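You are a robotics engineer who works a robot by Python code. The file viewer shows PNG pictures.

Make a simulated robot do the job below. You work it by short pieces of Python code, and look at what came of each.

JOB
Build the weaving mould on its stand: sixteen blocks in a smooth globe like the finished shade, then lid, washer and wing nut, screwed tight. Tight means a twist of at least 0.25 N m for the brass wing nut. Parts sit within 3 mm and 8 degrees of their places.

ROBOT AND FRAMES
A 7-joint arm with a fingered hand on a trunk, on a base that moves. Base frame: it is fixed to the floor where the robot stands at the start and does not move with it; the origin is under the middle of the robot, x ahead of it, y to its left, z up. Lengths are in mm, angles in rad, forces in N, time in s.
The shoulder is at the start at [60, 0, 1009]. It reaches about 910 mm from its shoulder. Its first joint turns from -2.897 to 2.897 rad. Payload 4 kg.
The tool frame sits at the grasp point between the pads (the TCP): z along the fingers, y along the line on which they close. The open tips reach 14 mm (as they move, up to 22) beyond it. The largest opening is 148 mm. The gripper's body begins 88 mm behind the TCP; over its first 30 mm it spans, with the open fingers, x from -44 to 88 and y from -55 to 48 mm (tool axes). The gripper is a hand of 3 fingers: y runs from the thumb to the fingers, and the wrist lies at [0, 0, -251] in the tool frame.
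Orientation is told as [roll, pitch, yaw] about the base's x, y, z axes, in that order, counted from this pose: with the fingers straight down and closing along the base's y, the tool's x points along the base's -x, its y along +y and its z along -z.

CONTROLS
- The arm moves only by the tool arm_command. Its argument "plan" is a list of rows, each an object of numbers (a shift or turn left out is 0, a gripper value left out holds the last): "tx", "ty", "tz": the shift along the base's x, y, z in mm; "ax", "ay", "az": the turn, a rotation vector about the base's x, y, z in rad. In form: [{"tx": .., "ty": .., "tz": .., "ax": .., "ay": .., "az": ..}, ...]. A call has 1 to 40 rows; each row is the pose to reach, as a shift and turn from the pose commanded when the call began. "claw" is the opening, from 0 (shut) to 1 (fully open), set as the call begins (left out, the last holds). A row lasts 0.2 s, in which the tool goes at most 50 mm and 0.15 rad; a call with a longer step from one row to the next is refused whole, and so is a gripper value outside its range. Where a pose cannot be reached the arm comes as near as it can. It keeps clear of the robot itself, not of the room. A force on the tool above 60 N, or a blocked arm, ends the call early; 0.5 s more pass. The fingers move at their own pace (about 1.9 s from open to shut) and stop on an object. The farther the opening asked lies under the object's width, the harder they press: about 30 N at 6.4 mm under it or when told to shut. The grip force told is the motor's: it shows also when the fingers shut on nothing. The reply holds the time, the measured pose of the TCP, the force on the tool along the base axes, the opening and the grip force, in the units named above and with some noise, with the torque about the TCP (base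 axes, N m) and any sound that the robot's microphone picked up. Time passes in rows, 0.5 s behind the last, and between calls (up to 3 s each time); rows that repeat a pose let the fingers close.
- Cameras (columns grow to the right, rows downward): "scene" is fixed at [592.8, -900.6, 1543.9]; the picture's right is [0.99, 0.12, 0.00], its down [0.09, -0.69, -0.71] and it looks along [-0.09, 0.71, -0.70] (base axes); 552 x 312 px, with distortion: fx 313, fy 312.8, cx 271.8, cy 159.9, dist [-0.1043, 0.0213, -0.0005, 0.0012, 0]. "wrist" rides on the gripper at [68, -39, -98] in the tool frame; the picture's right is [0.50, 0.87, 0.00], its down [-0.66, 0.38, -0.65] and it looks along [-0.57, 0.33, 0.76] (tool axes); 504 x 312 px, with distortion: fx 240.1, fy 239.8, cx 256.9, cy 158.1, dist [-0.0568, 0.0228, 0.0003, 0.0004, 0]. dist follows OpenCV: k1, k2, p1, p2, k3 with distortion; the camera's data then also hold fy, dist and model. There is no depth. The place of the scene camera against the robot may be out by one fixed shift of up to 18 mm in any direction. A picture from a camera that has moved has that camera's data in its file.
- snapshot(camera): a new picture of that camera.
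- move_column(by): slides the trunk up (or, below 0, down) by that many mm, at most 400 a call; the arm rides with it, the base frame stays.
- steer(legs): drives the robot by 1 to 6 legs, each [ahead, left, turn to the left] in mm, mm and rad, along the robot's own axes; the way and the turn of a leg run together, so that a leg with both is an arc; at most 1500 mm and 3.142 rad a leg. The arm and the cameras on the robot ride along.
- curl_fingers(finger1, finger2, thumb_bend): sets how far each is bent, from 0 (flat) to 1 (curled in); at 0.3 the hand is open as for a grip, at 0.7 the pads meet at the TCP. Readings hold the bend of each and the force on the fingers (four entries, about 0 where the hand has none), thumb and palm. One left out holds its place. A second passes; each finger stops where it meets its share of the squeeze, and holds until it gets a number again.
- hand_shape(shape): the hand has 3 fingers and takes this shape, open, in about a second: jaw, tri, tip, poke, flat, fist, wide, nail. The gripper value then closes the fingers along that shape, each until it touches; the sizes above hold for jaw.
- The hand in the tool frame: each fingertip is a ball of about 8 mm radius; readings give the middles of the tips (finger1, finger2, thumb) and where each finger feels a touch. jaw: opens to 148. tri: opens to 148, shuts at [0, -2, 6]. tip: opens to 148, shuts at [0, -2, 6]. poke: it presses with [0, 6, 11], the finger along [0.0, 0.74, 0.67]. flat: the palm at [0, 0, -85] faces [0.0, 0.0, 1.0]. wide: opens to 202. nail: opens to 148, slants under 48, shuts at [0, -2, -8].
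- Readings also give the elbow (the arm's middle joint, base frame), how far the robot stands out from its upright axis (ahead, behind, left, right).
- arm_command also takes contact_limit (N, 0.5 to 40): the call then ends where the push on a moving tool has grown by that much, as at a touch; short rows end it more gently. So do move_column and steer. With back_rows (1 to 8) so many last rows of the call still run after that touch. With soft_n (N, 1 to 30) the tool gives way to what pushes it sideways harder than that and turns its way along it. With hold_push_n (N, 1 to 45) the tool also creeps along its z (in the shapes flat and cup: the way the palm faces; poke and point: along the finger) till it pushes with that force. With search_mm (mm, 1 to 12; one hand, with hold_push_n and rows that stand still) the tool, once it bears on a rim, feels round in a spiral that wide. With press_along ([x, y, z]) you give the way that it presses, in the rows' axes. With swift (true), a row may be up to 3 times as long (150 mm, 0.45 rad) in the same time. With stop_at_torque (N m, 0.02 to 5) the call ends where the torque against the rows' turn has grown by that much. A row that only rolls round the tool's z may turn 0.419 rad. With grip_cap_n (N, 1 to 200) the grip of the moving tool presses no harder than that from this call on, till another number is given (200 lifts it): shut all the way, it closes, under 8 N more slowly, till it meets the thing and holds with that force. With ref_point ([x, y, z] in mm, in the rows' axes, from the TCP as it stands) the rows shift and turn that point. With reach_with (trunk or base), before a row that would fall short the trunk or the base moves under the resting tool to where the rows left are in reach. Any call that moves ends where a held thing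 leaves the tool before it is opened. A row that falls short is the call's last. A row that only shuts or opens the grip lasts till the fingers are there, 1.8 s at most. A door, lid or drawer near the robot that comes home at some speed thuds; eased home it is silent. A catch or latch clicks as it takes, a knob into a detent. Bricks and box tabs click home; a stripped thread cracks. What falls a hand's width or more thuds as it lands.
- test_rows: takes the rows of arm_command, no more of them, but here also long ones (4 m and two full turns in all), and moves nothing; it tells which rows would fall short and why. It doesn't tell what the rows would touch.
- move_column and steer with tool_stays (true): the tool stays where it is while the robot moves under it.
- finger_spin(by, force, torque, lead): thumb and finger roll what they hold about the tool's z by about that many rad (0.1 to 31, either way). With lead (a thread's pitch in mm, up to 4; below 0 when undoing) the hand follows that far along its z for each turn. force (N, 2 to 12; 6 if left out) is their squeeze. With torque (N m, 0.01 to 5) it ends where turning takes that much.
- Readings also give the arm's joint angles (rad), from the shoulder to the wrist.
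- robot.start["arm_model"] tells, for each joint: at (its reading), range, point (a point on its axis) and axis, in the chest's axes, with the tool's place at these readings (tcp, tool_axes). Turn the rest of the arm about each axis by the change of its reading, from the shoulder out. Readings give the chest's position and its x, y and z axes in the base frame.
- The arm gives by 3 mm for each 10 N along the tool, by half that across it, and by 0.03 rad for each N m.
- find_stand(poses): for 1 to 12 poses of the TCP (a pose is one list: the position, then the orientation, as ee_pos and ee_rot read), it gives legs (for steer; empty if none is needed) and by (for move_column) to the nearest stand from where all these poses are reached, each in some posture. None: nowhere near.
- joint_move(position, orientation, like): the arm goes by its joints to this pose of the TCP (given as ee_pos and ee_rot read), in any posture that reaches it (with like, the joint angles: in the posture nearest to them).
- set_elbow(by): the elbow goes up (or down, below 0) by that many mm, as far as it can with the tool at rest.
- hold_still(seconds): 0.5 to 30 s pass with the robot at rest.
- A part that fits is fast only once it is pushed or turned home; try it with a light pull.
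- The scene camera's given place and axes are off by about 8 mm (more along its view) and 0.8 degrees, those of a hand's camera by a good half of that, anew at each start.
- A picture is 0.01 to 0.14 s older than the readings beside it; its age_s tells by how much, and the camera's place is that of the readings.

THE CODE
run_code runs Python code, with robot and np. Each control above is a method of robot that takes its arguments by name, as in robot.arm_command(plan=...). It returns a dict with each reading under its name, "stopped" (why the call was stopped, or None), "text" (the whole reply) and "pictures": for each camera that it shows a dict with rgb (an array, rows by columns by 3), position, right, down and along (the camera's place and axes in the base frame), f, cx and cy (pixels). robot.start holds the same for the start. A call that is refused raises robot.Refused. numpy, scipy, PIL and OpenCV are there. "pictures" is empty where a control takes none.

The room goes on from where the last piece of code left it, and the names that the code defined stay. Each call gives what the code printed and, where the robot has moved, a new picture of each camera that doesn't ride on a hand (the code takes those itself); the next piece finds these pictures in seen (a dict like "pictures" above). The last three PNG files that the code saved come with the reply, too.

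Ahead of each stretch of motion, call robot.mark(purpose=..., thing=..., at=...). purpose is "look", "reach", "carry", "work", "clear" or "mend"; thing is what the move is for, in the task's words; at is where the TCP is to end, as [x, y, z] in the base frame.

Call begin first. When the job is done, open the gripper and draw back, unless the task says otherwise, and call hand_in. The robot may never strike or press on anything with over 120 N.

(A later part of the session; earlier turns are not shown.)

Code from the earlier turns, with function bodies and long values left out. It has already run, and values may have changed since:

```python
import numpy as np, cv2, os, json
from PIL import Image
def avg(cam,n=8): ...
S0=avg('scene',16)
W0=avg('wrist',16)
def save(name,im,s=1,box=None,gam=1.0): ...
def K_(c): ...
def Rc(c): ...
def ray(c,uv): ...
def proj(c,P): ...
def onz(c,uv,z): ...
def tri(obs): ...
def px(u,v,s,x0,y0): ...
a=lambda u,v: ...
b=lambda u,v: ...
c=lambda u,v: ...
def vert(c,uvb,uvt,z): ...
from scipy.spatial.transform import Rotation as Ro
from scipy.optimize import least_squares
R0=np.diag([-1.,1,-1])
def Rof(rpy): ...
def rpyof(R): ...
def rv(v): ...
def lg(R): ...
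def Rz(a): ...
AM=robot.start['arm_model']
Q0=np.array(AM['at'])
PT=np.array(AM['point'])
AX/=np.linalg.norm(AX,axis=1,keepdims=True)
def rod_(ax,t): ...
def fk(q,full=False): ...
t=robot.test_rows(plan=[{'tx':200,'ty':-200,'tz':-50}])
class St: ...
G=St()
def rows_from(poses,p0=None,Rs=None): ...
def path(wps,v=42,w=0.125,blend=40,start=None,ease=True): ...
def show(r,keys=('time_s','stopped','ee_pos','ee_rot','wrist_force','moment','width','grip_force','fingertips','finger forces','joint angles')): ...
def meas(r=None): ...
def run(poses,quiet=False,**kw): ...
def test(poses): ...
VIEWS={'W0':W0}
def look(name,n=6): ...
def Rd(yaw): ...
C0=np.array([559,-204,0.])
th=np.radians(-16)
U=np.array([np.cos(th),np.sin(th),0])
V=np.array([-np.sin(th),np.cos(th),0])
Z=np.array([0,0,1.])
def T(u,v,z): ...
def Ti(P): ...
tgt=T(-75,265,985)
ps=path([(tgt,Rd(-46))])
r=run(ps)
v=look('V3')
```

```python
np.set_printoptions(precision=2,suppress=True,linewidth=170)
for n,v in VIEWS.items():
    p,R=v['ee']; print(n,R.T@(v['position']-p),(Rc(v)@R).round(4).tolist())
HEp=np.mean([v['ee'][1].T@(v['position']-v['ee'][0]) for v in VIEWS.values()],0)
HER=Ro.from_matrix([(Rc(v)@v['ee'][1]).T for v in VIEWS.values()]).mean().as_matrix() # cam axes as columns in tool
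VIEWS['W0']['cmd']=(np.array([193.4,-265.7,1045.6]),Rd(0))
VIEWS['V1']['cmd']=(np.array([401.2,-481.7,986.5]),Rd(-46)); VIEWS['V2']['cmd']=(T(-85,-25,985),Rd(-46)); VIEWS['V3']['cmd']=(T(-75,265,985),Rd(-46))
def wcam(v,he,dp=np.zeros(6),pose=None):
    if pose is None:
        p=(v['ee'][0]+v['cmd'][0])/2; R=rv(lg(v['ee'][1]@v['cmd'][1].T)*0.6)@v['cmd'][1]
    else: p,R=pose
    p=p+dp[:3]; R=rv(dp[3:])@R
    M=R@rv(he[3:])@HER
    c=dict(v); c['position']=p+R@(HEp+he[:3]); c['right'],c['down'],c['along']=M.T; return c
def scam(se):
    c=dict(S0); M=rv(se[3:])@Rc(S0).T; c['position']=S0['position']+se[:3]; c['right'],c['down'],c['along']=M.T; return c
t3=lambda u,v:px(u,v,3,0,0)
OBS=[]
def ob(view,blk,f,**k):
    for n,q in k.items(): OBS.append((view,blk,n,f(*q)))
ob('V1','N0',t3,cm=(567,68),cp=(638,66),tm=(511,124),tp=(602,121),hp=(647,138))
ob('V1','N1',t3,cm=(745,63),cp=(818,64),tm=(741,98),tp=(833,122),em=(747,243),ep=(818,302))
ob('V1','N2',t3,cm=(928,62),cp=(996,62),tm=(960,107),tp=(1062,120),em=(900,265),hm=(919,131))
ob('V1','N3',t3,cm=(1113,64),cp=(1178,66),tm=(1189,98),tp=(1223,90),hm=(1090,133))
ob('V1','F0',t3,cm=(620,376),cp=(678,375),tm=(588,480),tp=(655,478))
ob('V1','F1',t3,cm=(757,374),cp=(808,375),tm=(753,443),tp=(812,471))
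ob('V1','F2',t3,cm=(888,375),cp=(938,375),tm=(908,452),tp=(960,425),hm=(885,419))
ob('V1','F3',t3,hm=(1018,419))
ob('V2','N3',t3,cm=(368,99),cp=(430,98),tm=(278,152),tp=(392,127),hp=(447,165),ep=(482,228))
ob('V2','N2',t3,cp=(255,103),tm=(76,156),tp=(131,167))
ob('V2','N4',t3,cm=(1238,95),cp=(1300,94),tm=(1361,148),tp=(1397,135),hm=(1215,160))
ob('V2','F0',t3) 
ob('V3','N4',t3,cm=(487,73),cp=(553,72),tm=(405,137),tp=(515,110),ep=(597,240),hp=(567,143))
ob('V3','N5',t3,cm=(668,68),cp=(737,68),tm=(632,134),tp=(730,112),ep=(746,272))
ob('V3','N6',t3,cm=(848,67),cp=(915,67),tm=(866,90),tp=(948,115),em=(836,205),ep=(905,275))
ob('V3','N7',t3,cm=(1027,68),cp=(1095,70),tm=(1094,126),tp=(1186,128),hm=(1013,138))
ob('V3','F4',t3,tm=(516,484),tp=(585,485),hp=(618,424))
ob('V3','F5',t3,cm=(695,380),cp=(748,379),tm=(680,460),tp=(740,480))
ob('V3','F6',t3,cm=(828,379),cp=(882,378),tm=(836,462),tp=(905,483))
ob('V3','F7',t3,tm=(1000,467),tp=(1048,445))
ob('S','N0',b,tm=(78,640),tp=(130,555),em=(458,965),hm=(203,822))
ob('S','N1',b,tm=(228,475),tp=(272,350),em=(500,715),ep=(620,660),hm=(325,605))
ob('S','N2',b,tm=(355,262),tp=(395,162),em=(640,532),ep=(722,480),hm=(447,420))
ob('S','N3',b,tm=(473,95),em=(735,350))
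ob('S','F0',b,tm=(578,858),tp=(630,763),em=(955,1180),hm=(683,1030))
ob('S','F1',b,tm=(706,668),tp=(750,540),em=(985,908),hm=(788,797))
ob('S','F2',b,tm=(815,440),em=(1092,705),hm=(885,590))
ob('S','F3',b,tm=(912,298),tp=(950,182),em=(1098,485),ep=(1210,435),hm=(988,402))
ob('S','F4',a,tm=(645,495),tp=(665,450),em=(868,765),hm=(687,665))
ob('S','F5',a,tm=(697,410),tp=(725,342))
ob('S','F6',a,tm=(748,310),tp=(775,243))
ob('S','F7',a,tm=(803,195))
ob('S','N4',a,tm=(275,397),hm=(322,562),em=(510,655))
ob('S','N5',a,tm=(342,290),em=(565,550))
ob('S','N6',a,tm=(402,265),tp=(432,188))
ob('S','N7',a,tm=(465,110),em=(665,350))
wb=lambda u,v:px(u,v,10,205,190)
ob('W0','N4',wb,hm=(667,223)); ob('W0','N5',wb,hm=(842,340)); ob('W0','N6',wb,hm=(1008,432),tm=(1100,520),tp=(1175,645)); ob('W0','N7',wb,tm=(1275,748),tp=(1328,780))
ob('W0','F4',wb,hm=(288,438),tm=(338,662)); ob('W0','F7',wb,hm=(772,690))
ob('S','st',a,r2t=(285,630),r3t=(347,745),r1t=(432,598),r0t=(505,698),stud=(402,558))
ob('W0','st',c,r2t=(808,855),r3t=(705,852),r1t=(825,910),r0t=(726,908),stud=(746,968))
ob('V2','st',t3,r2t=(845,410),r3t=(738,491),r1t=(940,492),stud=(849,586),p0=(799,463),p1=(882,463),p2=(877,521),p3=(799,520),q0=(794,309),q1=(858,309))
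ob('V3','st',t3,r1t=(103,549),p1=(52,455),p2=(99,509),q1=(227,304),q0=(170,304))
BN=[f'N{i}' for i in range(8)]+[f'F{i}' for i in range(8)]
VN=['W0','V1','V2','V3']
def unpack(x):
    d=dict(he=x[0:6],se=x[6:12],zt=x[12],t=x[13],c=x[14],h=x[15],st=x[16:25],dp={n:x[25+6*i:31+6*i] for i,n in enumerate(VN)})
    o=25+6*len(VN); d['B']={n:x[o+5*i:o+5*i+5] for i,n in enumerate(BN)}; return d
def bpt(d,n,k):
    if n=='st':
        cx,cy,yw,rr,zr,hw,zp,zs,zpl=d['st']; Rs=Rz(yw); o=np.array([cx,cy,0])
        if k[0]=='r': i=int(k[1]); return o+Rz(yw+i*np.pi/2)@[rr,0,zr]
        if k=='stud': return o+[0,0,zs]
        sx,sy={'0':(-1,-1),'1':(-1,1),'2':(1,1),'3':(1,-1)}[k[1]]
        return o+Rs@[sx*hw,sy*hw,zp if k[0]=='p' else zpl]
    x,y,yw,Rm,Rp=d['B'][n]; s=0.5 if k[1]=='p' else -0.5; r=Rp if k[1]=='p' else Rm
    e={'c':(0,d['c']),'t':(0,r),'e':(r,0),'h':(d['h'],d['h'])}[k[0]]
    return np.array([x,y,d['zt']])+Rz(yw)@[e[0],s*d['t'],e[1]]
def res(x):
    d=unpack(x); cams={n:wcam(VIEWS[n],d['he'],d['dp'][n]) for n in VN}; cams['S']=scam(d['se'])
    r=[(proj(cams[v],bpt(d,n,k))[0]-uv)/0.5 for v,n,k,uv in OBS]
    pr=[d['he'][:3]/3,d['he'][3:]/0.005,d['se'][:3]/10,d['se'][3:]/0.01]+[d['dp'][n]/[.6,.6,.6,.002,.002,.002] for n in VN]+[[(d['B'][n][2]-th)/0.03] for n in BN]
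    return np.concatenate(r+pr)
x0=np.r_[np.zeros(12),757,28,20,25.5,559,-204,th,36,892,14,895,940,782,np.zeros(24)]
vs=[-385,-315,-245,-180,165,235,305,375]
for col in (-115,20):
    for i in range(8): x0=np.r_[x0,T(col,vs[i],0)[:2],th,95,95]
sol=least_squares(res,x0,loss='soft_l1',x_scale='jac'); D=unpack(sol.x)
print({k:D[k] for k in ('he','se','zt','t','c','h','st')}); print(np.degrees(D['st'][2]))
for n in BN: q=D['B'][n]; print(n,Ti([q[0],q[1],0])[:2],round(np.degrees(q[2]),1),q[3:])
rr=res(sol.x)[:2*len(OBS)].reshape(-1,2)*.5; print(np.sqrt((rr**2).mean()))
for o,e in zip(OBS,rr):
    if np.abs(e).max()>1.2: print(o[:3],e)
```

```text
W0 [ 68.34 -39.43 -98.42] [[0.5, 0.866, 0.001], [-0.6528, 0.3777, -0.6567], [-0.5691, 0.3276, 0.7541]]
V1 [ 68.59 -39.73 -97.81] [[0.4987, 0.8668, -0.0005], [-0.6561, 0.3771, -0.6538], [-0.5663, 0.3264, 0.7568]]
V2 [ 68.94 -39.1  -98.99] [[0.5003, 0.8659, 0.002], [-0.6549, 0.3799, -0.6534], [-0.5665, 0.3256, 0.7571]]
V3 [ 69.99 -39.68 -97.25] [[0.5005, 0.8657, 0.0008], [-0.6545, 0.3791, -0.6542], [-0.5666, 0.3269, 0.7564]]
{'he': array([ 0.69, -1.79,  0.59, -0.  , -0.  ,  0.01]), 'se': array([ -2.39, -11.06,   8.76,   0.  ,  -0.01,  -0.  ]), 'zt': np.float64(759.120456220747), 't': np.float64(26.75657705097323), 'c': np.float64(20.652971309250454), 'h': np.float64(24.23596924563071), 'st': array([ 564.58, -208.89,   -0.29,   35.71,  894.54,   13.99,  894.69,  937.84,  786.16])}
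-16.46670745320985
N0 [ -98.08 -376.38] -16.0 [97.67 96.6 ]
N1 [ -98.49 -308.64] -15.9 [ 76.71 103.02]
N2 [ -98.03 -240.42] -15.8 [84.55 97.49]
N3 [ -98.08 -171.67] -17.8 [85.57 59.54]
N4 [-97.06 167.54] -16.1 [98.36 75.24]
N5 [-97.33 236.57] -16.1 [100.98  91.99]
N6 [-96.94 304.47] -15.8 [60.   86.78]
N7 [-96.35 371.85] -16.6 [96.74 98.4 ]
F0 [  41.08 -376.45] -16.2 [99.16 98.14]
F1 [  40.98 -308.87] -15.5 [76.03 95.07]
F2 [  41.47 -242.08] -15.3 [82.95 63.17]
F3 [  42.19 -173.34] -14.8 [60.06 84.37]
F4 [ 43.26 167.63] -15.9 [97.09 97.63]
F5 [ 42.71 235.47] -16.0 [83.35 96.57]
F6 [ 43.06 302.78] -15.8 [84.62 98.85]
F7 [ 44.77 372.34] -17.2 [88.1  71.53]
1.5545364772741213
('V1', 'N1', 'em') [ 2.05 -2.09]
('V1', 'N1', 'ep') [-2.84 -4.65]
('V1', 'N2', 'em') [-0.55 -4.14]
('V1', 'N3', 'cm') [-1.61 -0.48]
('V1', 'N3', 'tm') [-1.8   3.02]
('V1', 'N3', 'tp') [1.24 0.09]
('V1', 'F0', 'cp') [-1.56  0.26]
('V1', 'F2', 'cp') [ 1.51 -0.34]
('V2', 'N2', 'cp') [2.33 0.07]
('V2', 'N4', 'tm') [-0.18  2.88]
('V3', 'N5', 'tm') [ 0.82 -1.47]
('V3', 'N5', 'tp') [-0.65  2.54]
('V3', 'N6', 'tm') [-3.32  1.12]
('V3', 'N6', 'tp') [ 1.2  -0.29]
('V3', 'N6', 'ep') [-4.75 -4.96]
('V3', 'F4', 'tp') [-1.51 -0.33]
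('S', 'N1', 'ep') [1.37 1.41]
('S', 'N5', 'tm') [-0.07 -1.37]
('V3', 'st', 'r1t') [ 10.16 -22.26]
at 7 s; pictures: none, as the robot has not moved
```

```python
from scipy.ndimage import map_coordinates, gaussian_filter, binary_dilation, binary_opening
# block frame: x along one flat edge, y along the other, z through the thickness (0..t); radii ra at z=0, rb at z=t
def prof(ra,rb,s,bul): return ra+(rb-ra)*s+4*bul*s*(1-s)
def bedges(ra,rb,t,c,h,bul=1.8,rh=4.2,step=4.,holes=True):
    """points and tangents on the edges; counts fixed by nominal sizes"""
    P=[];K=[]
    def add(f,n,k):
        s=(np.arange(n)+.5)/n; s=0.06+0.88*s if k!='hole' else s
        P.append(np.stack([f(s),f(s+1e-3)],1)); K.extend([k]*n)
    o=lambda s:np.ones_like(s)
    for z,r,tag in ((0,ra,'a'),(t,rb,'b')):
        add(lambda s:np.c_[r*np.cos(s*np.pi/2),r*np.sin(s*np.pi/2),z*o(s)],int(130/step),'arc'+tag)
        add(lambda s:np.c_[c+(r-c)*s,0*s,z*o(s)],int(60/step),'x'+tag)
        add(lambda s:np.c_[0*s,c+(r-c)*s,z*o(s)],int(60/step),'y'+tag)
        add(lambda s:np.c_[c*s,c*(1-s),z*o(s)],int(24/step),'ch'+tag)
        if holes: add(lambda s:np.c_[h+rh*np.cos(2*np.pi*s),h+rh*np.sin(2*np.pi*s),z*o(s)],10,'hole')
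    n=int(28/step)
    add(lambda s:np.c_[c*o(s),0*s,t*s],n,'cx'); add(lambda s:np.c_[0*s,c*o(s),t*s],n,'cy')
    add(lambda s:np.c_[prof(ra,rb,s,bul),0*s,t*s],n,'px'); add(lambda s:np.c_[0*s,prof(ra,rb,s,bul),t*s],n,'py')
    return np.concatenate(P),np.array(K)
def inside(Q,ra,rb,t,c,bul=1.8,e=0.25):
    x,y,z=Q[...,0],Q[...,1],Q[...,2]
    return (x>e)&(y>e)&(z>e)&(z<t-e)&(x+y>c+e)&(np.hypot(x,y)<prof(ra,rb,z/t,bul)-e)
def occl(Pw,cam,solids):
    d=cam['position']-Pw; d/=np.linalg.norm(d,axis=1,keepdims=True)
    s=np.r_[np.arange(1.5,30,1.5),np.arange(30,260,4.)]
    Q=Pw[:,None]+d[:,None]*s[None,:,None]; oc=np.zeros(len(Pw),bool)
    for (o,R,ra,rb,t,c) in solids:
        cen=o+R@[45,45,t/2]; w=cen-Pw; near=np.linalg.norm(w-(w*d).sum(1)[:,None]*d,axis=1)<75
        if near.any(): oc[near]|=inside((Q[near]-o)@R,ra,rb,t,c).any(1)
    return oc
def fmask(v,dil=2):
    im=gaussian_filter(v['rgb'],(0.6,0.6,0)); m=(im[...,0]-im[...,2])<0.075*im.sum(2)/3
    m=binary_opening(m,iterations=2); return binary_dilation(m,iterations=dil)
def find_edges(v,cam,Pw2,vis,rad=2.5,mask=None,thr=5):
    if 'sm' not in v: v['sm']=gaussian_filter(v['rgb'],(0.5,0.5,0))
    im=v['sm']; H,W=im.shape[:2]
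    q=(Pw2[:,0]-cam['position'])@Rc(cam).T
    ok=vis&(q[:,2]>20)&(np.abs(q[:,0])<1.35*q[:,2])&(np.abs(q[:,1])<0.9*q[:,2])
    uv=proj(cam,Pw2[:,0]); tg=proj(cam,Pw2[:,1])-uv; tg/=np.linalg.norm(tg,axis=1,keepdims=True)+1e-12; n=np.c_[-tg[:,1],tg[:,0]]
    ok&=(uv[:,0]>4)&(uv[:,0]<W-5)&(uv[:,1]>4)&(uv[:,1]<H-5)
    if mask is not None: ok[ok]&=~mask[np.round(uv[ok,1]).astype(int),np.round(uv[ok,0]).astype(int)]
    idx=np.where(ok)[0]; s=np.arange(-rad-0.75,rad+0.76,0.25)
    pr=0
    for o in (-0.8,0,0.8):
        xy=uv[idx,None]+n[idx,None]*s[None,:,None]+o*tg[idx,None]
        pr=pr+np.stack([map_coordinates(im[...,k],[xy[...,1],xy[...,0]],order=3,mode='nearest') for k in range(3)],-1)/3
    g=np.linalg.norm(pr[:,4:]-pr[:,:-4],axis=2); ss=s[2:-2]
    gw=g*np.exp(-0.5*(ss/rad)**2)
    pk=np.zeros_like(g,bool); pk[:,1:-1]=(g[:,1:-1]>=g[:,:-2])&(g[:,1:-1]>g[:,2:])
    j=np.argmax(gw*pk,1); ar=np.arange(len(idx)); good=pk[ar,j]&(g[ar,j]>thr); j=np.clip(j,1,len(ss)-2)
    off=ss[j]+0.25*0.5*(g[ar,j-1]-g[ar,j+1])/(g[ar,j-1]-2*g[ar,j]+g[ar,j+1]-1e-9)
    idx=idx[good]; return idx,uv[idx]+n[idx]*off[good,None],n[idx],np.clip(g[ar,j][good]/30,0.15,1)
RS=np.array([[1,0,0],[0,0,-1],[0,1,0.]]) # block x->u, y->up, z->-v
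def bpose(d,n):
    x,y,yw,Rm,Rp=d['B'][n]; R=Rz(yw)@RS
    return np.array([x,y,d['zt']])+Rz(yw)@[0,d['t']/2,0],R,Rp,Rm,d['t'],d['c']
def overlay(name,v,cam,pts,s=3,box=None,meas_=None,gam=0.8):
    im=v['rgb']; x0=y0=0
    if box: im=im[box[1]:box[3],box[0]:box[2]]; x0,y0=box[:2]
    im=cv2.resize(np.clip(im,0,255).astype(np.float32),None,fx=s,fy=s,interpolation=cv2.INTER_CUBIC)
    im=np.ascontiguousarray((255*(np.clip(im,0,255)/255)**gam).astype(np.uint8))
    def dots(uv,col):
        for u in uv:
            if np.all(np.abs(u)<3000): cv2.circle(im,(int(round(((u[0]-x0+.5)*s-.5)*16)),int(round(((u[1]-y0+.5)*s-.5)*16))),20,col,-1,cv2.LINE_AA,4)
    if pts is not None and len(pts):
        pts=np.array(pts); q=(pts-cam['position'])@Rc(cam).T; dots(proj(cam,pts[(q[:,2]>5)&(np.abs(q[:,0])<1.5*q[:,2])&(np.abs(q[:,1])<1.2*q[:,2])]),(255,0,0))
    if meas_ is not None: dots(meas_,(0,200,0))
    Image.fromarray(im).save(name)
OBS=[o for o,e in zip(OBS,rr) if np.abs(e).max()<1.3]
x=sol.x.copy()
for n,q in dict(N1=(76,96),N4=(96,76),N5=(96,76),N6=(60,85),F2=(85,60),F7=(85,60),F1=(76,96)).items():
    if n not in('N5',): i=25+24+5*BN.index(n); x[i+3:i+5]=q
MASK={n:fmask(VIEWS[n]) for n in VN}; MASK['S']=None
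ALLV=dict(VIEWS); ALLV['S']=S0
def cams_(d):
    cs={n:wcam(VIEWS[n],d['he'],d['dp'][n]) for n in VN}; cs['S']=scam(d['se']); return cs
def alledges(d):
    out=[];ks=[]
    for n in BN:
        o,R,ra,rb,t,c_=bpose(d,n); P,K=bedges(ra,rb,t,c_,d['h'],holes=False); out.append(P@R.T+o); ks.append(K)
    return np.concatenate(out),np.concatenate(ks)
for it,rad in enumerate((3,2,1.5,1.2)):
    d=unpack(x); cs=cams_(d); PW,KK=alledges(d); sol_=[bpose(d,n) for n in BN]; E={}
    for n in cs:
        vis=~occl(PW[:,0],cs[n],sol_)&~np.isin(KK,['cx']); E[n]=find_edges(ALLV[n],cs[n],PW,vis,rad,MASK[n])
    def res2(x):
        d=unpack(x); cs=cams_(d); PW,_=alledges(d)
        return np.concatenate([res(x)*np.r_[np.full(2*len(OBS),0.7),np.ones(12+24+16)]]+[((proj(cs[n],PW[e[0],0])-e[1])*e[2]).sum(1)*e[3]/0.35 for n,e in E.items()])
    s2=least_squares(res2,x,loss='cauchy',x_scale='jac',max_nfev=8); x=s2.x
D=unpack(x); XD=x
print({k:D[k] for k in ('he','se','zt','t','c','h','st')},D['he'][3:]*1000,D['dp'])
for n in BN: q=D['B'][n]; print(n,Ti([q[0],q[1],0])[:2],round(np.degrees(q[2]),1),q[3:])
cs=cams_(D); PW,KK=alledges(D); sol_=[bpose(D,n) for n in BN]
for f,n,bx,s_ in (('a.png','V1',(160,10,420,190),6),('b.png','V3',(125,10,405,190),5),('c.png','S',(185,88,360,312),6)):
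    overlay(f,ALLV[n],cs[n],PW[~occl(PW[:,0],cs[n],sol_),0],s_,bx)
```

```text
{'he': array([-0.32, -0.95,  0.1 ,  0.  ,  0.  ,  0.01]), 'se': array([ -1.71, -14.07,   2.14,   0.01,  -0.01,  -0.  ]), 'zt': np.float64(758.3448738641796), 't': np.float64(27.9727797073467), 'c': np.float64(19.937675981996865), 'h': np.float64(24.2925425259484), 'st': array([ 564.55, -208.23,   -0.29,   35.97,  893.24,   14.14,  894.1 ,  936.94,  786.49])} [ 3.11  3.35 11.84] {'W0': array([ 0.07,  0.  ,  2.53,  0.  ,  0.  , -0.  ]), 'V1': array([ 0.13, -0.16, -0.86, -0.  ,  0.  ,  0.  ]), 'V2': array([-1.64,  1.51, -0.04, -0.  , -0.01, -0.  ]), 'V3': array([ 0.01, -0.04,  0.2 ,  0.  ,  0.  ,  0.  ])}
N0 [ -98.24 -376.83] -16.5 [98.33 97.85]
N1 [ -98.31 -308.69] -16.2 [74.42 98.02]
N2 [ -98.1  -240.48] -16.4 [84.26 97.84]
N3 [ -98.1  -172.66] -16.4 [84.18 57.87]
N4 [-97.86 166.83] -15.1 [98.43 75.59]
N5 [-96.53 235.84] -16.4 [98.2  83.25]
N6 [-96.65 303.92] -15.7 [58.38 84.38]
N7 [-96.84 372.56] -15.5 [98.07 98.79]
F0 [  41.38 -377.15] -16.3 [97.98 97.9 ]
F1 [  41.48 -308.84] -16.6 [74.17 97.87]
F2 [  41.2  -241.29] -15.9 [83.88 58.2 ]
F3 [  41.74 -173.11] -16.1 [57.95 84.08]
F4 [ 42.51 166.36] -15.4 [98.01 98.15]
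F5 [ 42.85 235.13] -15.8 [84.18 98.32]
F6 [ 42.94 303.28] -15.5 [84.09 98.49]
F7 [ 44.68 373.7 ] -17.7 [80.95 59.83]
at 7 s; pictures: a.png, b.png, c.png
```

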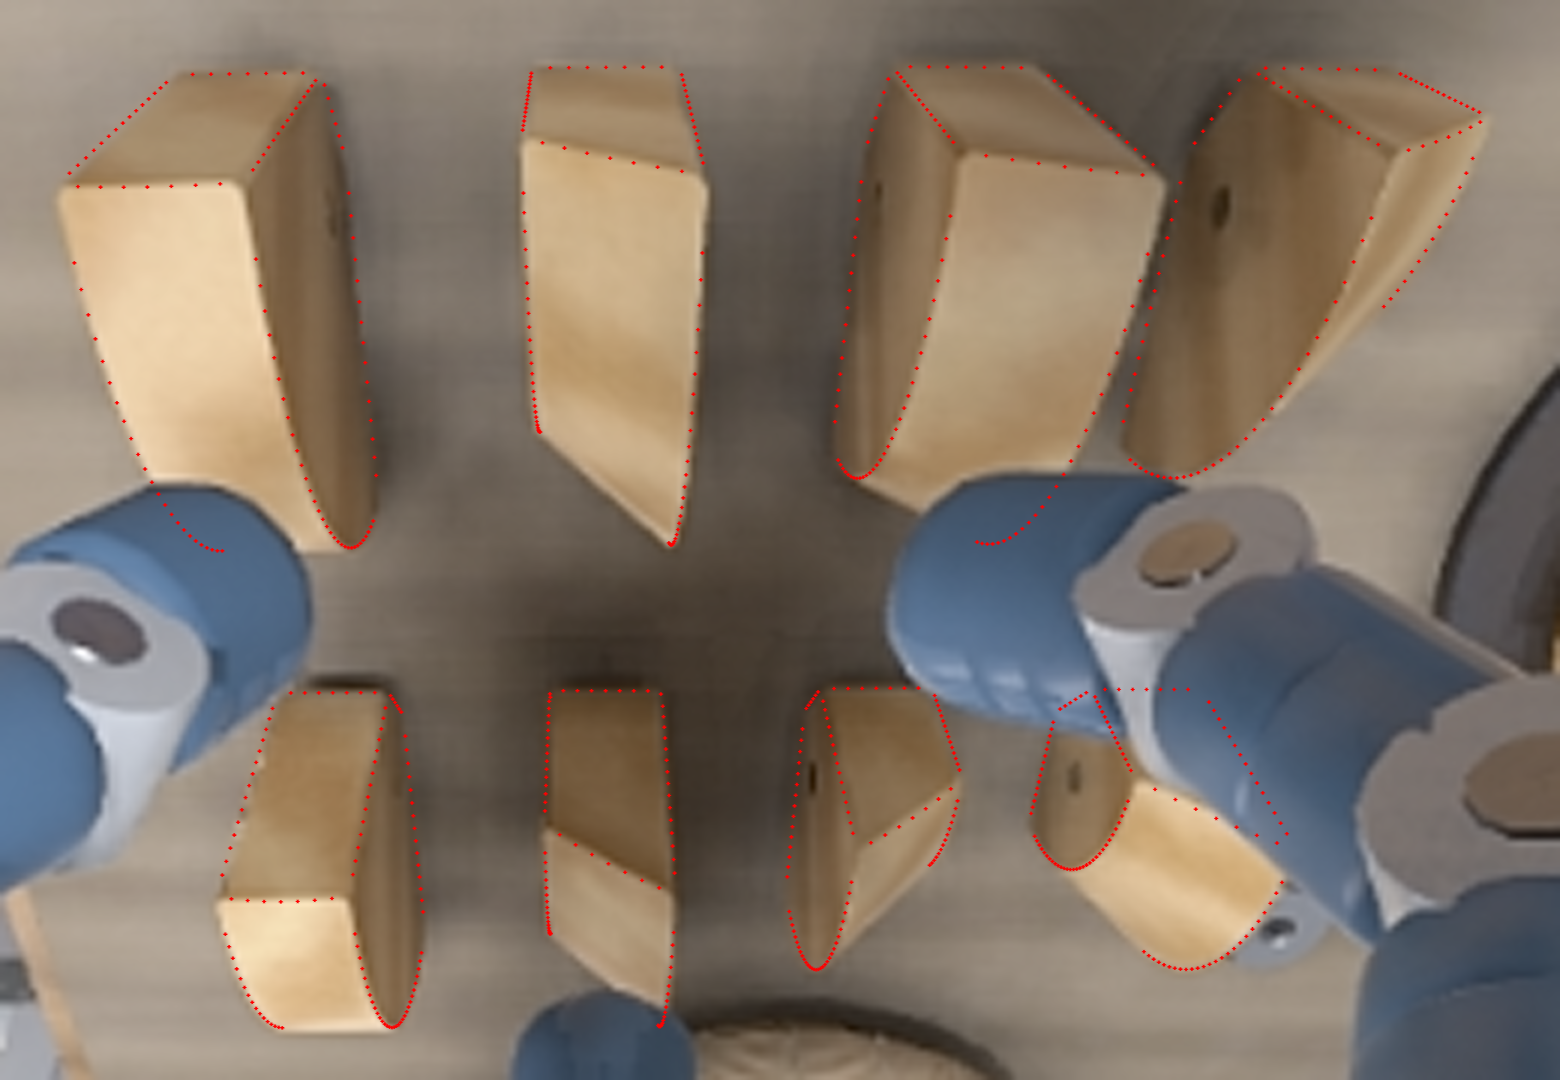

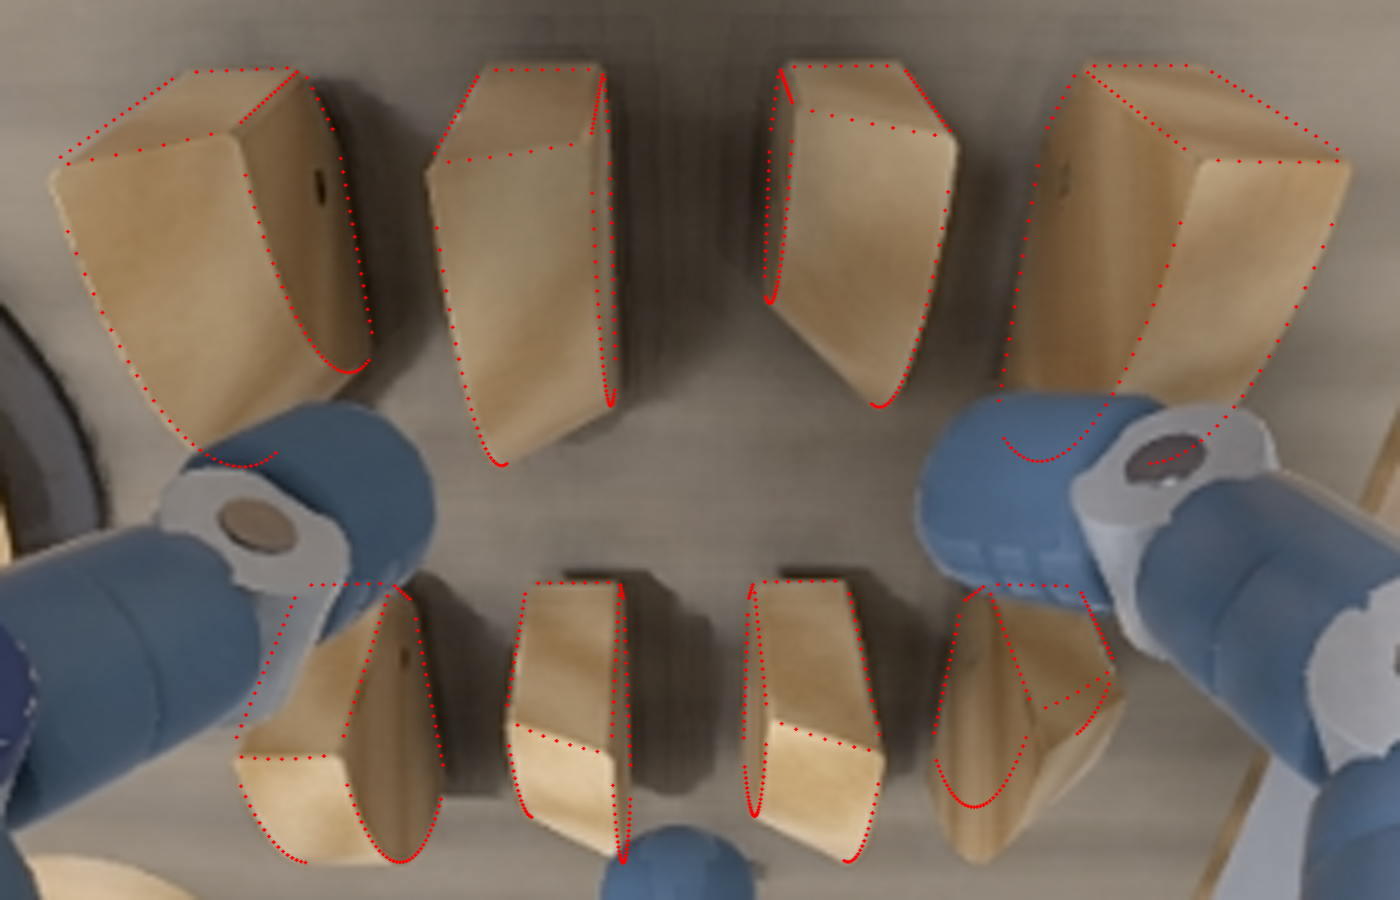

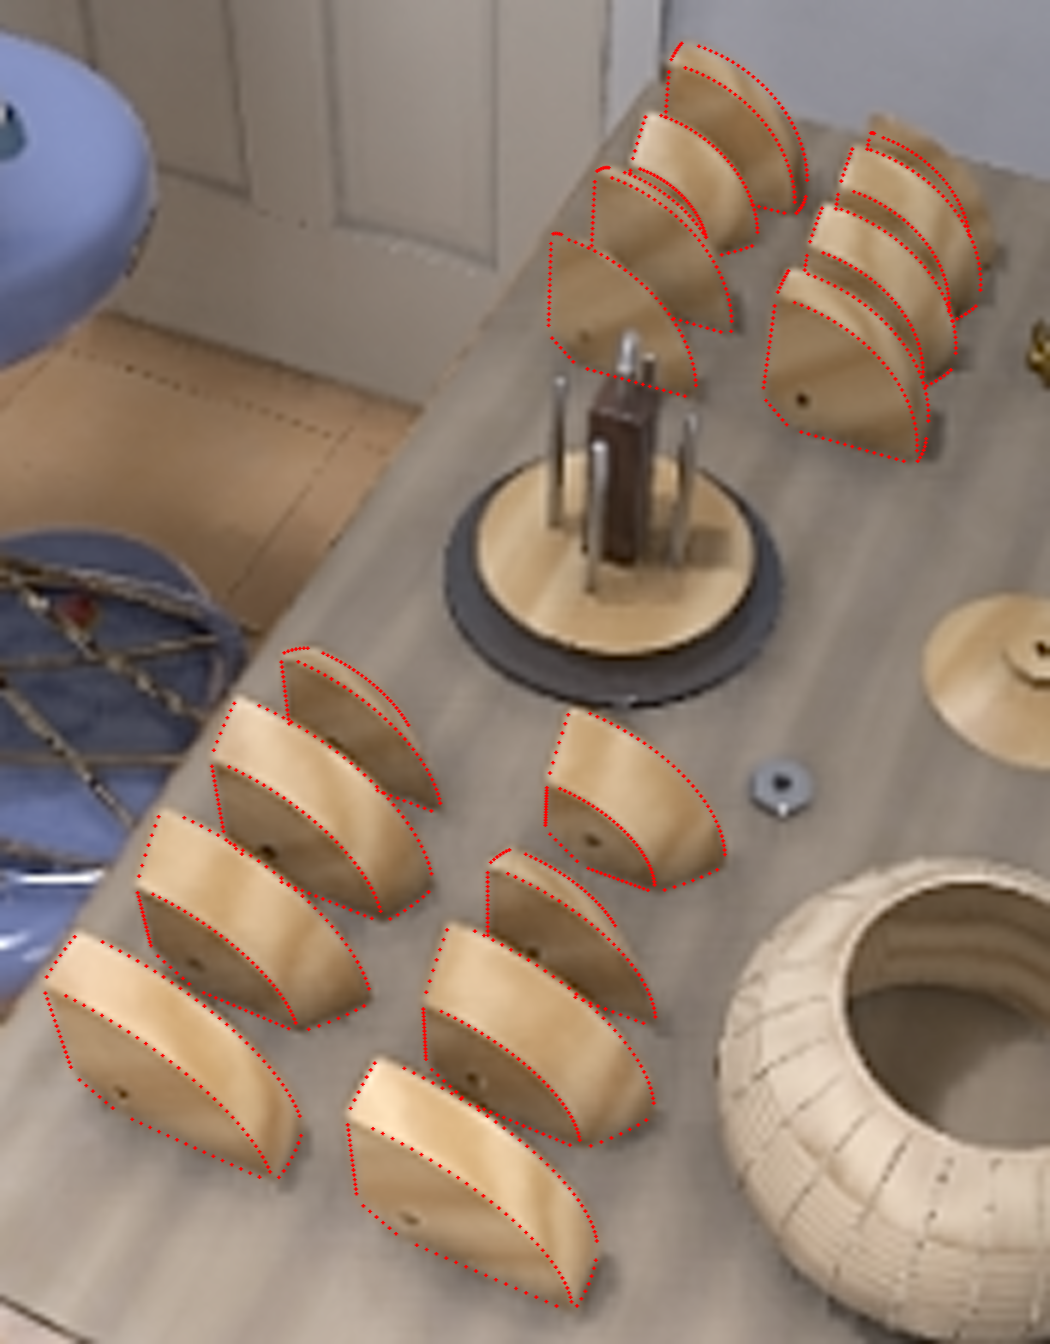

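```python
def tcam(he): 
    c=dict(VIEWS['V1']); M=rv(he[3:])@HER; c['position']=HEp+he[:3]; c['right'],c['down'],c['along']=M.T; return c
tc=tcam(D['he'])
def onplane(c,uv,n,dd):
    d=ray(c,uv); t=(dd-c['position']@n)/(d@n); return c['position']+d*t[:,None]
for nm,er,nn,pts in (('f1',np.array([.866,.5,0]),np.array([.5,-.866,0]),[(1355,418),(1298,230),(1254,421),(1075,305)]),('th',np.array([0,-1.,0]),np.array([1.,0,0]),[(235,425),(272,239),(300,424),(530,346)])):
  for w_ in (8,10):
    P=onplane(tc,[t3(*q) for q in pts],nn,w_); print(nm,w_,np.c_[P@er,P[:,2]].round(1).tolist())
S1=avg('scene',12)
save('a.png',S1['rgb'],12,(260,0,335,100),0.8)
save('b.png',VIEWS['V2']['rgb'],12,(225,70,330,210),0.8)
save('c.png',VIEWS['V3']['rgb'],10,(0,20,150,200),0.8)
```

```text
f1 8 [[66.5, -44.4], [77.8, -13.0], [59.6, -40.0], [51.6, -7.4]]
f1 10 [[65.7, -46.1], [76.5, -15.7], [58.9, -41.9], [51.2, -10.4]]
th 8 [[65.9, -43.5], [78.0, -12.6], [61.4, -40.4], [44.9, -11.5]]
th 10 [[65.1, -45.3], [76.8, -15.4], [60.7, -42.3], [44.7, -14.3]]
at 7 s; pictures: a.png, b.png, c.png
```

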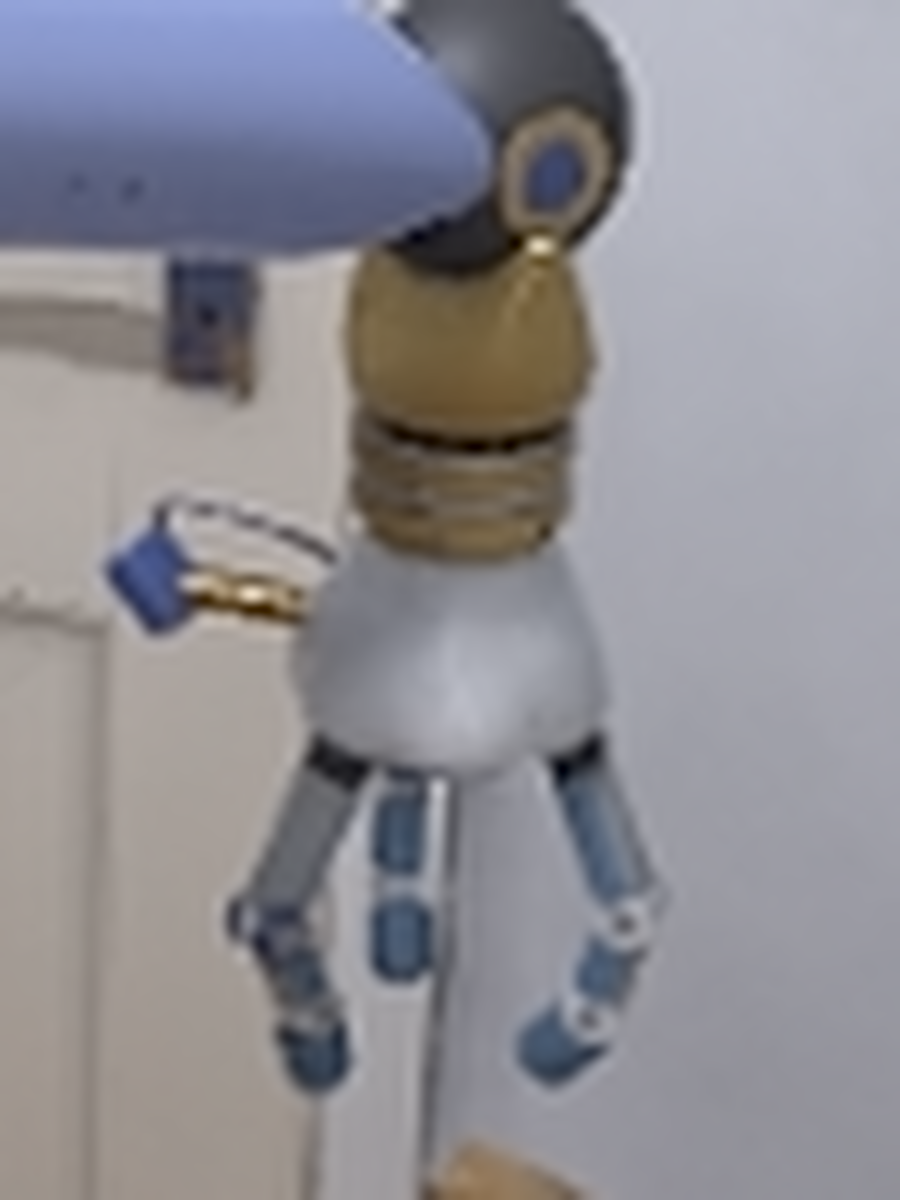

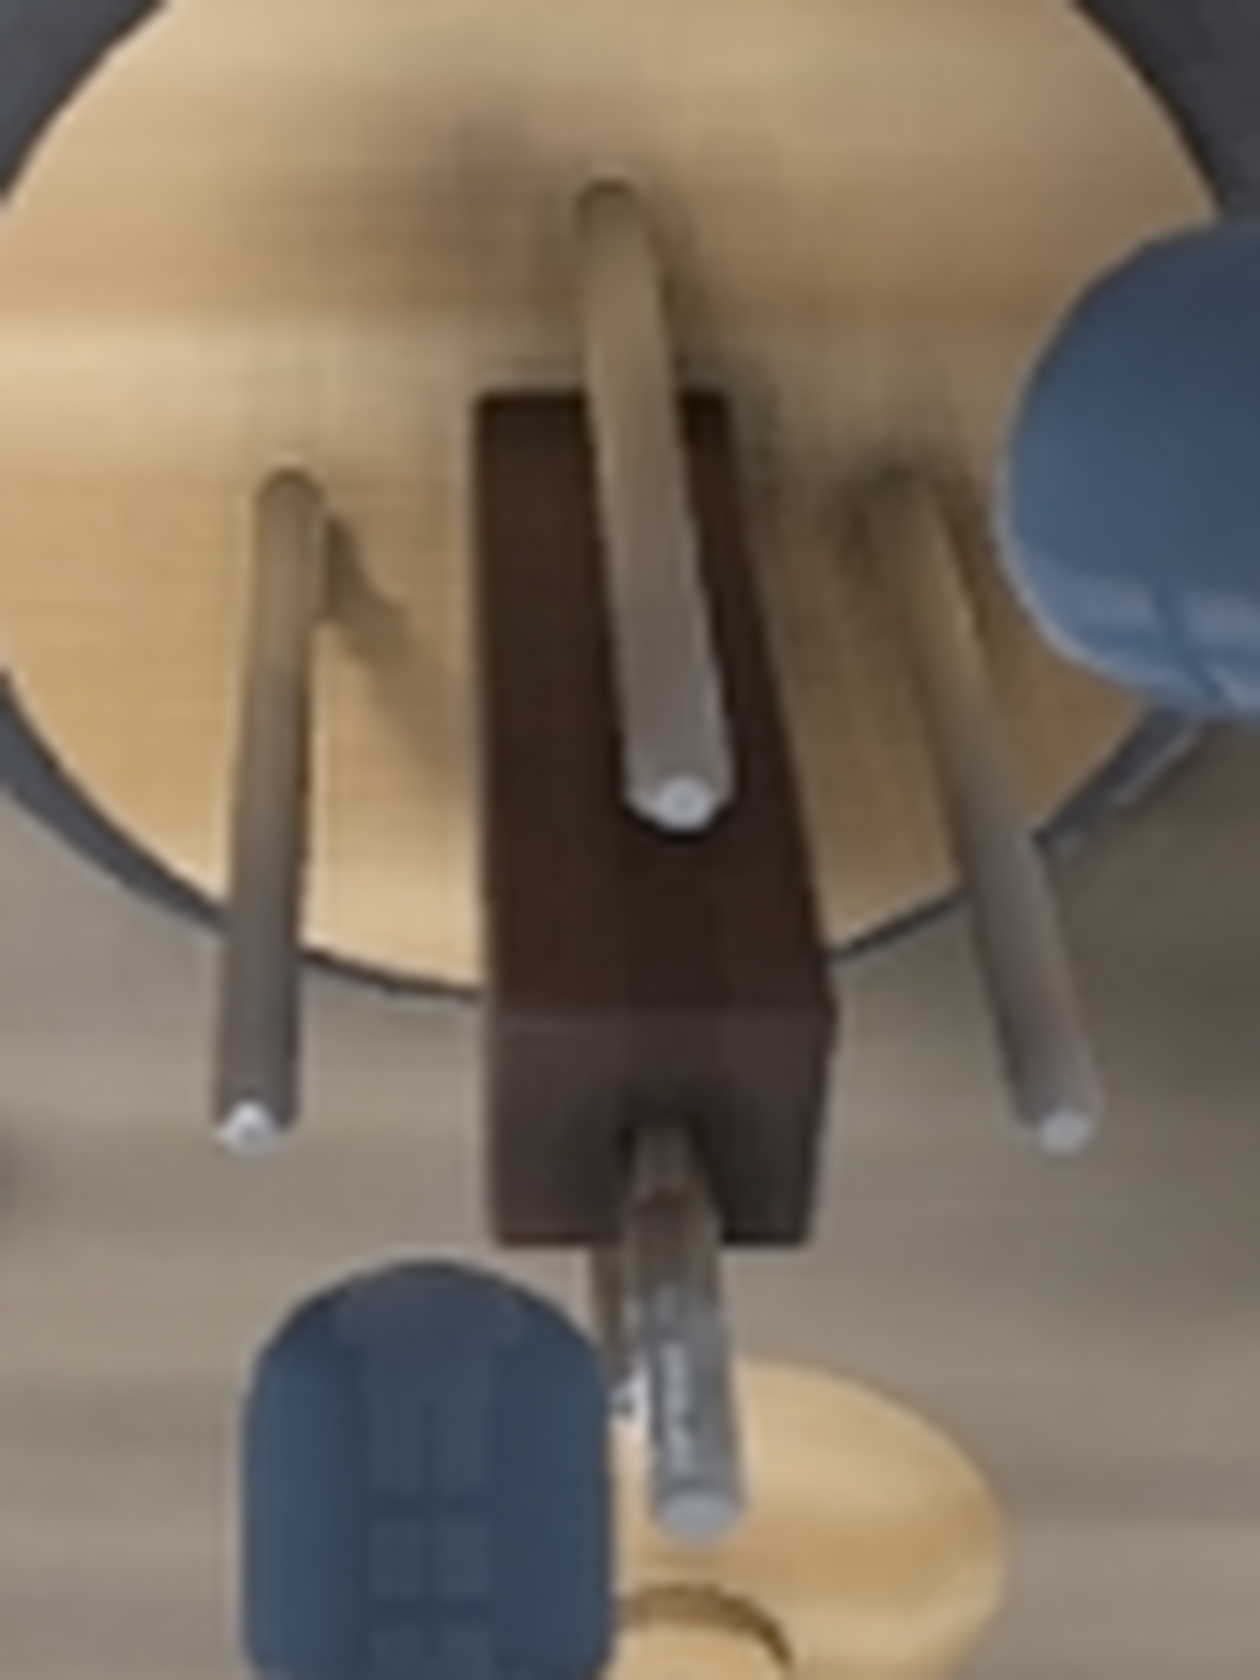

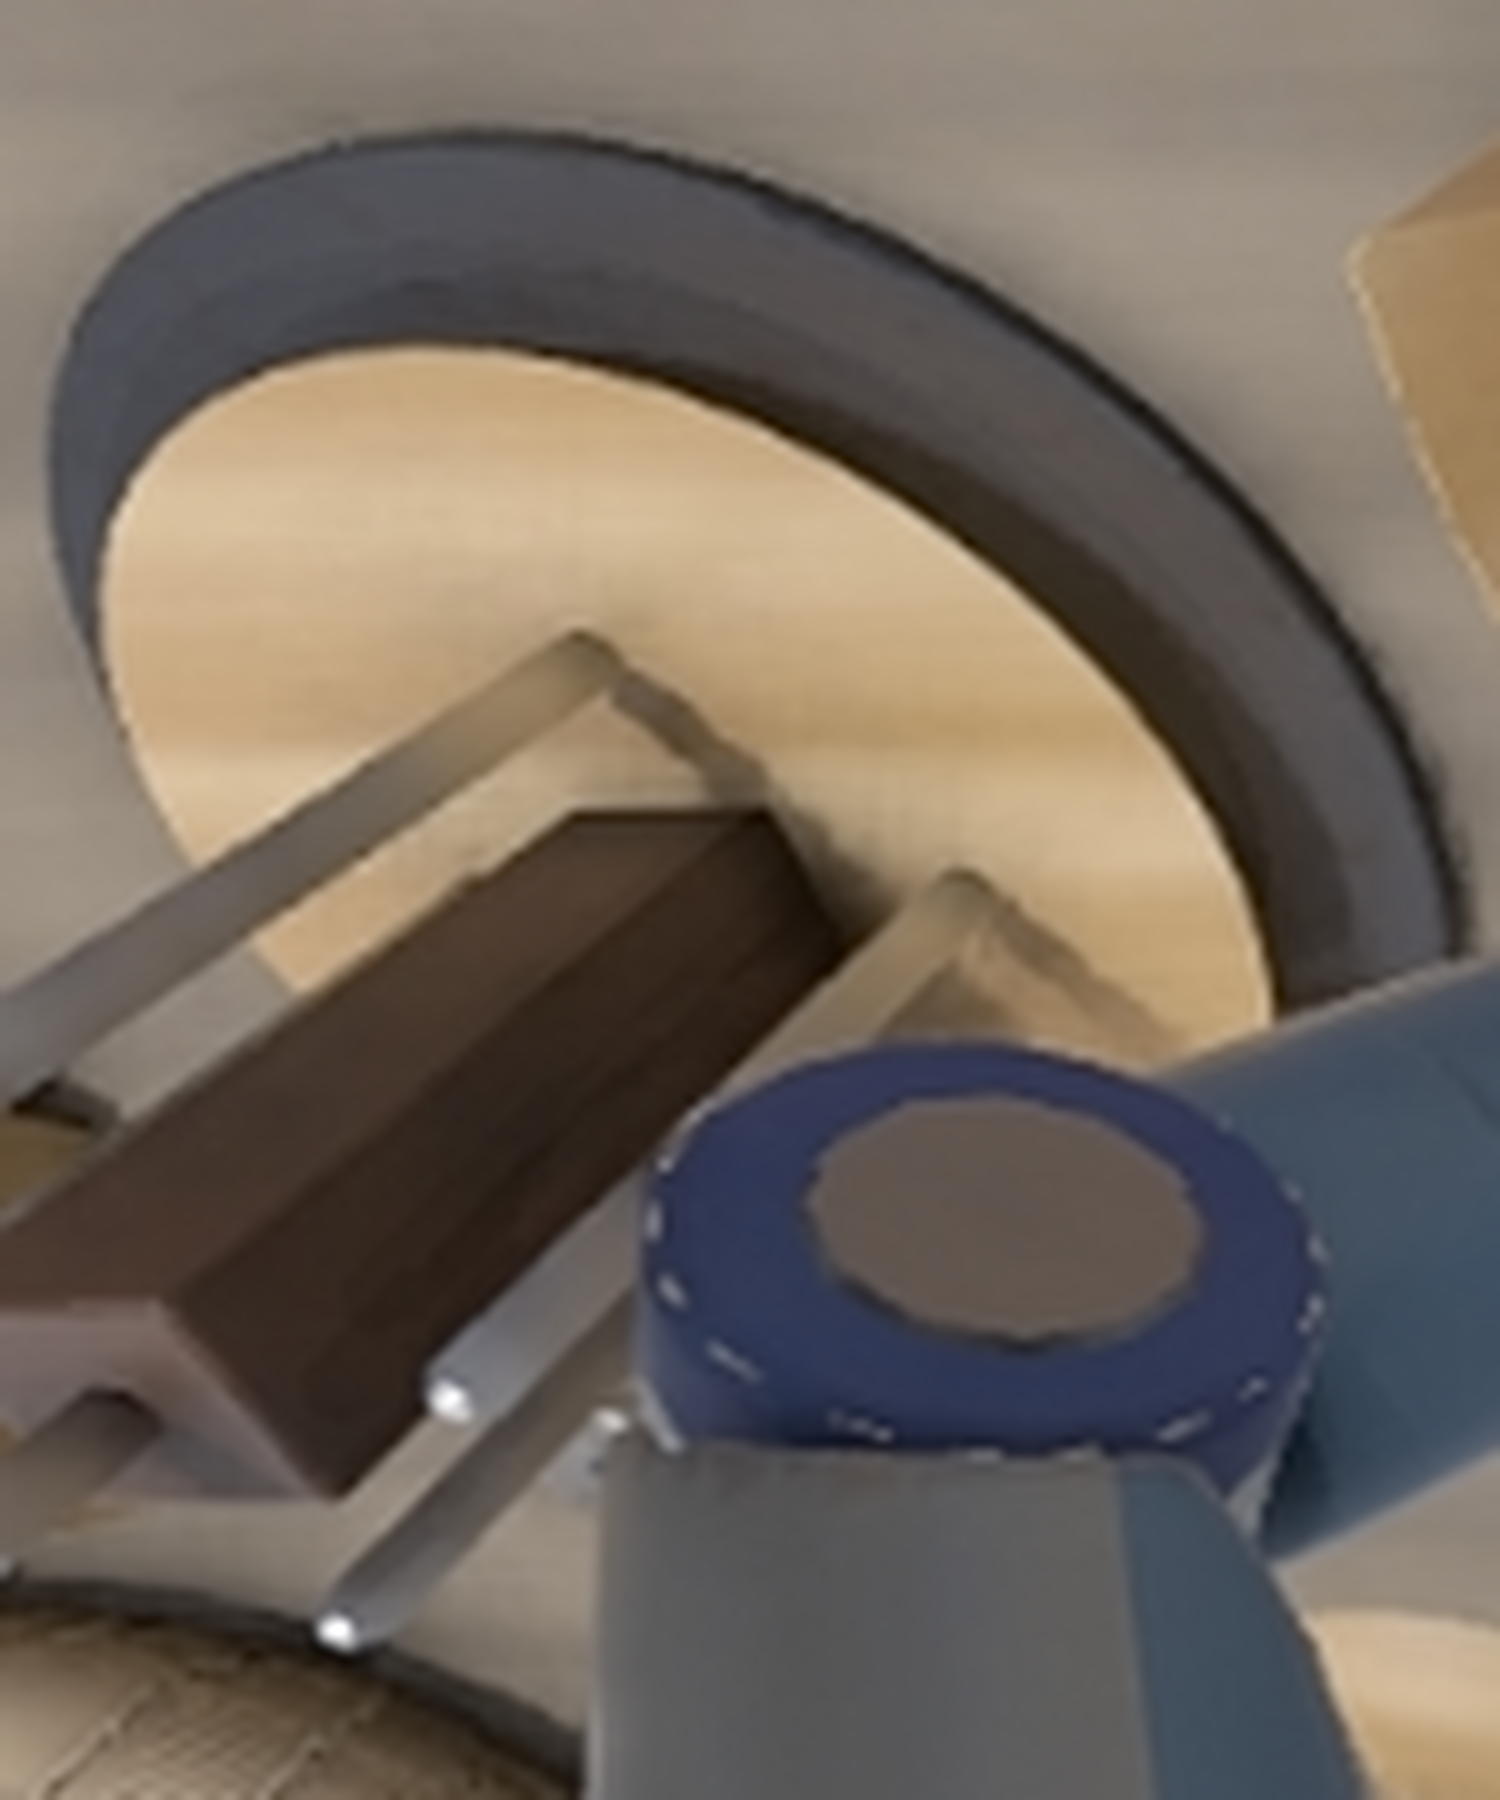

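```python
robot.mark(purpose='reach',thing='block',at=T(-55,160,900).tolist())
r=robot.curl_fingers(finger1=0.58,finger2=0.0,thumb_bend=0.58); G.r=r; print(r['text'])
v=look('V3b'); save('a.png',v['rgb'],3,None,0.8)
S1=avg('scene',12); save('b.png',S1['rgb'],12,(260,0,335,100),0.8)
```

```text
time_s: 8.4
ee_pos: [559.7, 71.7, 984.7]
ee_rot: [0.001, -0.003, -0.8]
wrist_force: [-0.2, -0.2, 0.0]
mean force: [0.03, -0.27, -0.06]
moment: [0.02, 0.03, 0.01]
width: 40.4
grip_force: 0.1
shape: fingers
bend: [0.57, 0.17, 0.57]
finger forces: [0.0, 0.1, 0.1, 0.1, 0.1, 0.1]
fingertips: [[27.8, 16.8, 5.4], [-84.5, 48.9, -4.5], [-0.2, -31.5, 6.4]]
joint angles: [-2.628, -0.686, -2.065, 1.401, -0.604, 1.403, -0.208]
elbow: [271.0, -84.7, 1256.7]
trunk travel left (down, up): [-444.0, 146.0]
robot x, y, heading: [-2.4, -0.1, -0.001]
stands out: [665.0, 285.0, 316.0, 261.0]
chest position: [-0.0, -0.3, 1007.7]
chest axes: [[1.0, 0.0, -0.0001], [0.0, 1.0, -0.0001], [0.0001, 0.0001, 1.0]]
at 8 s; pictures: scene, a.png, b.png
```

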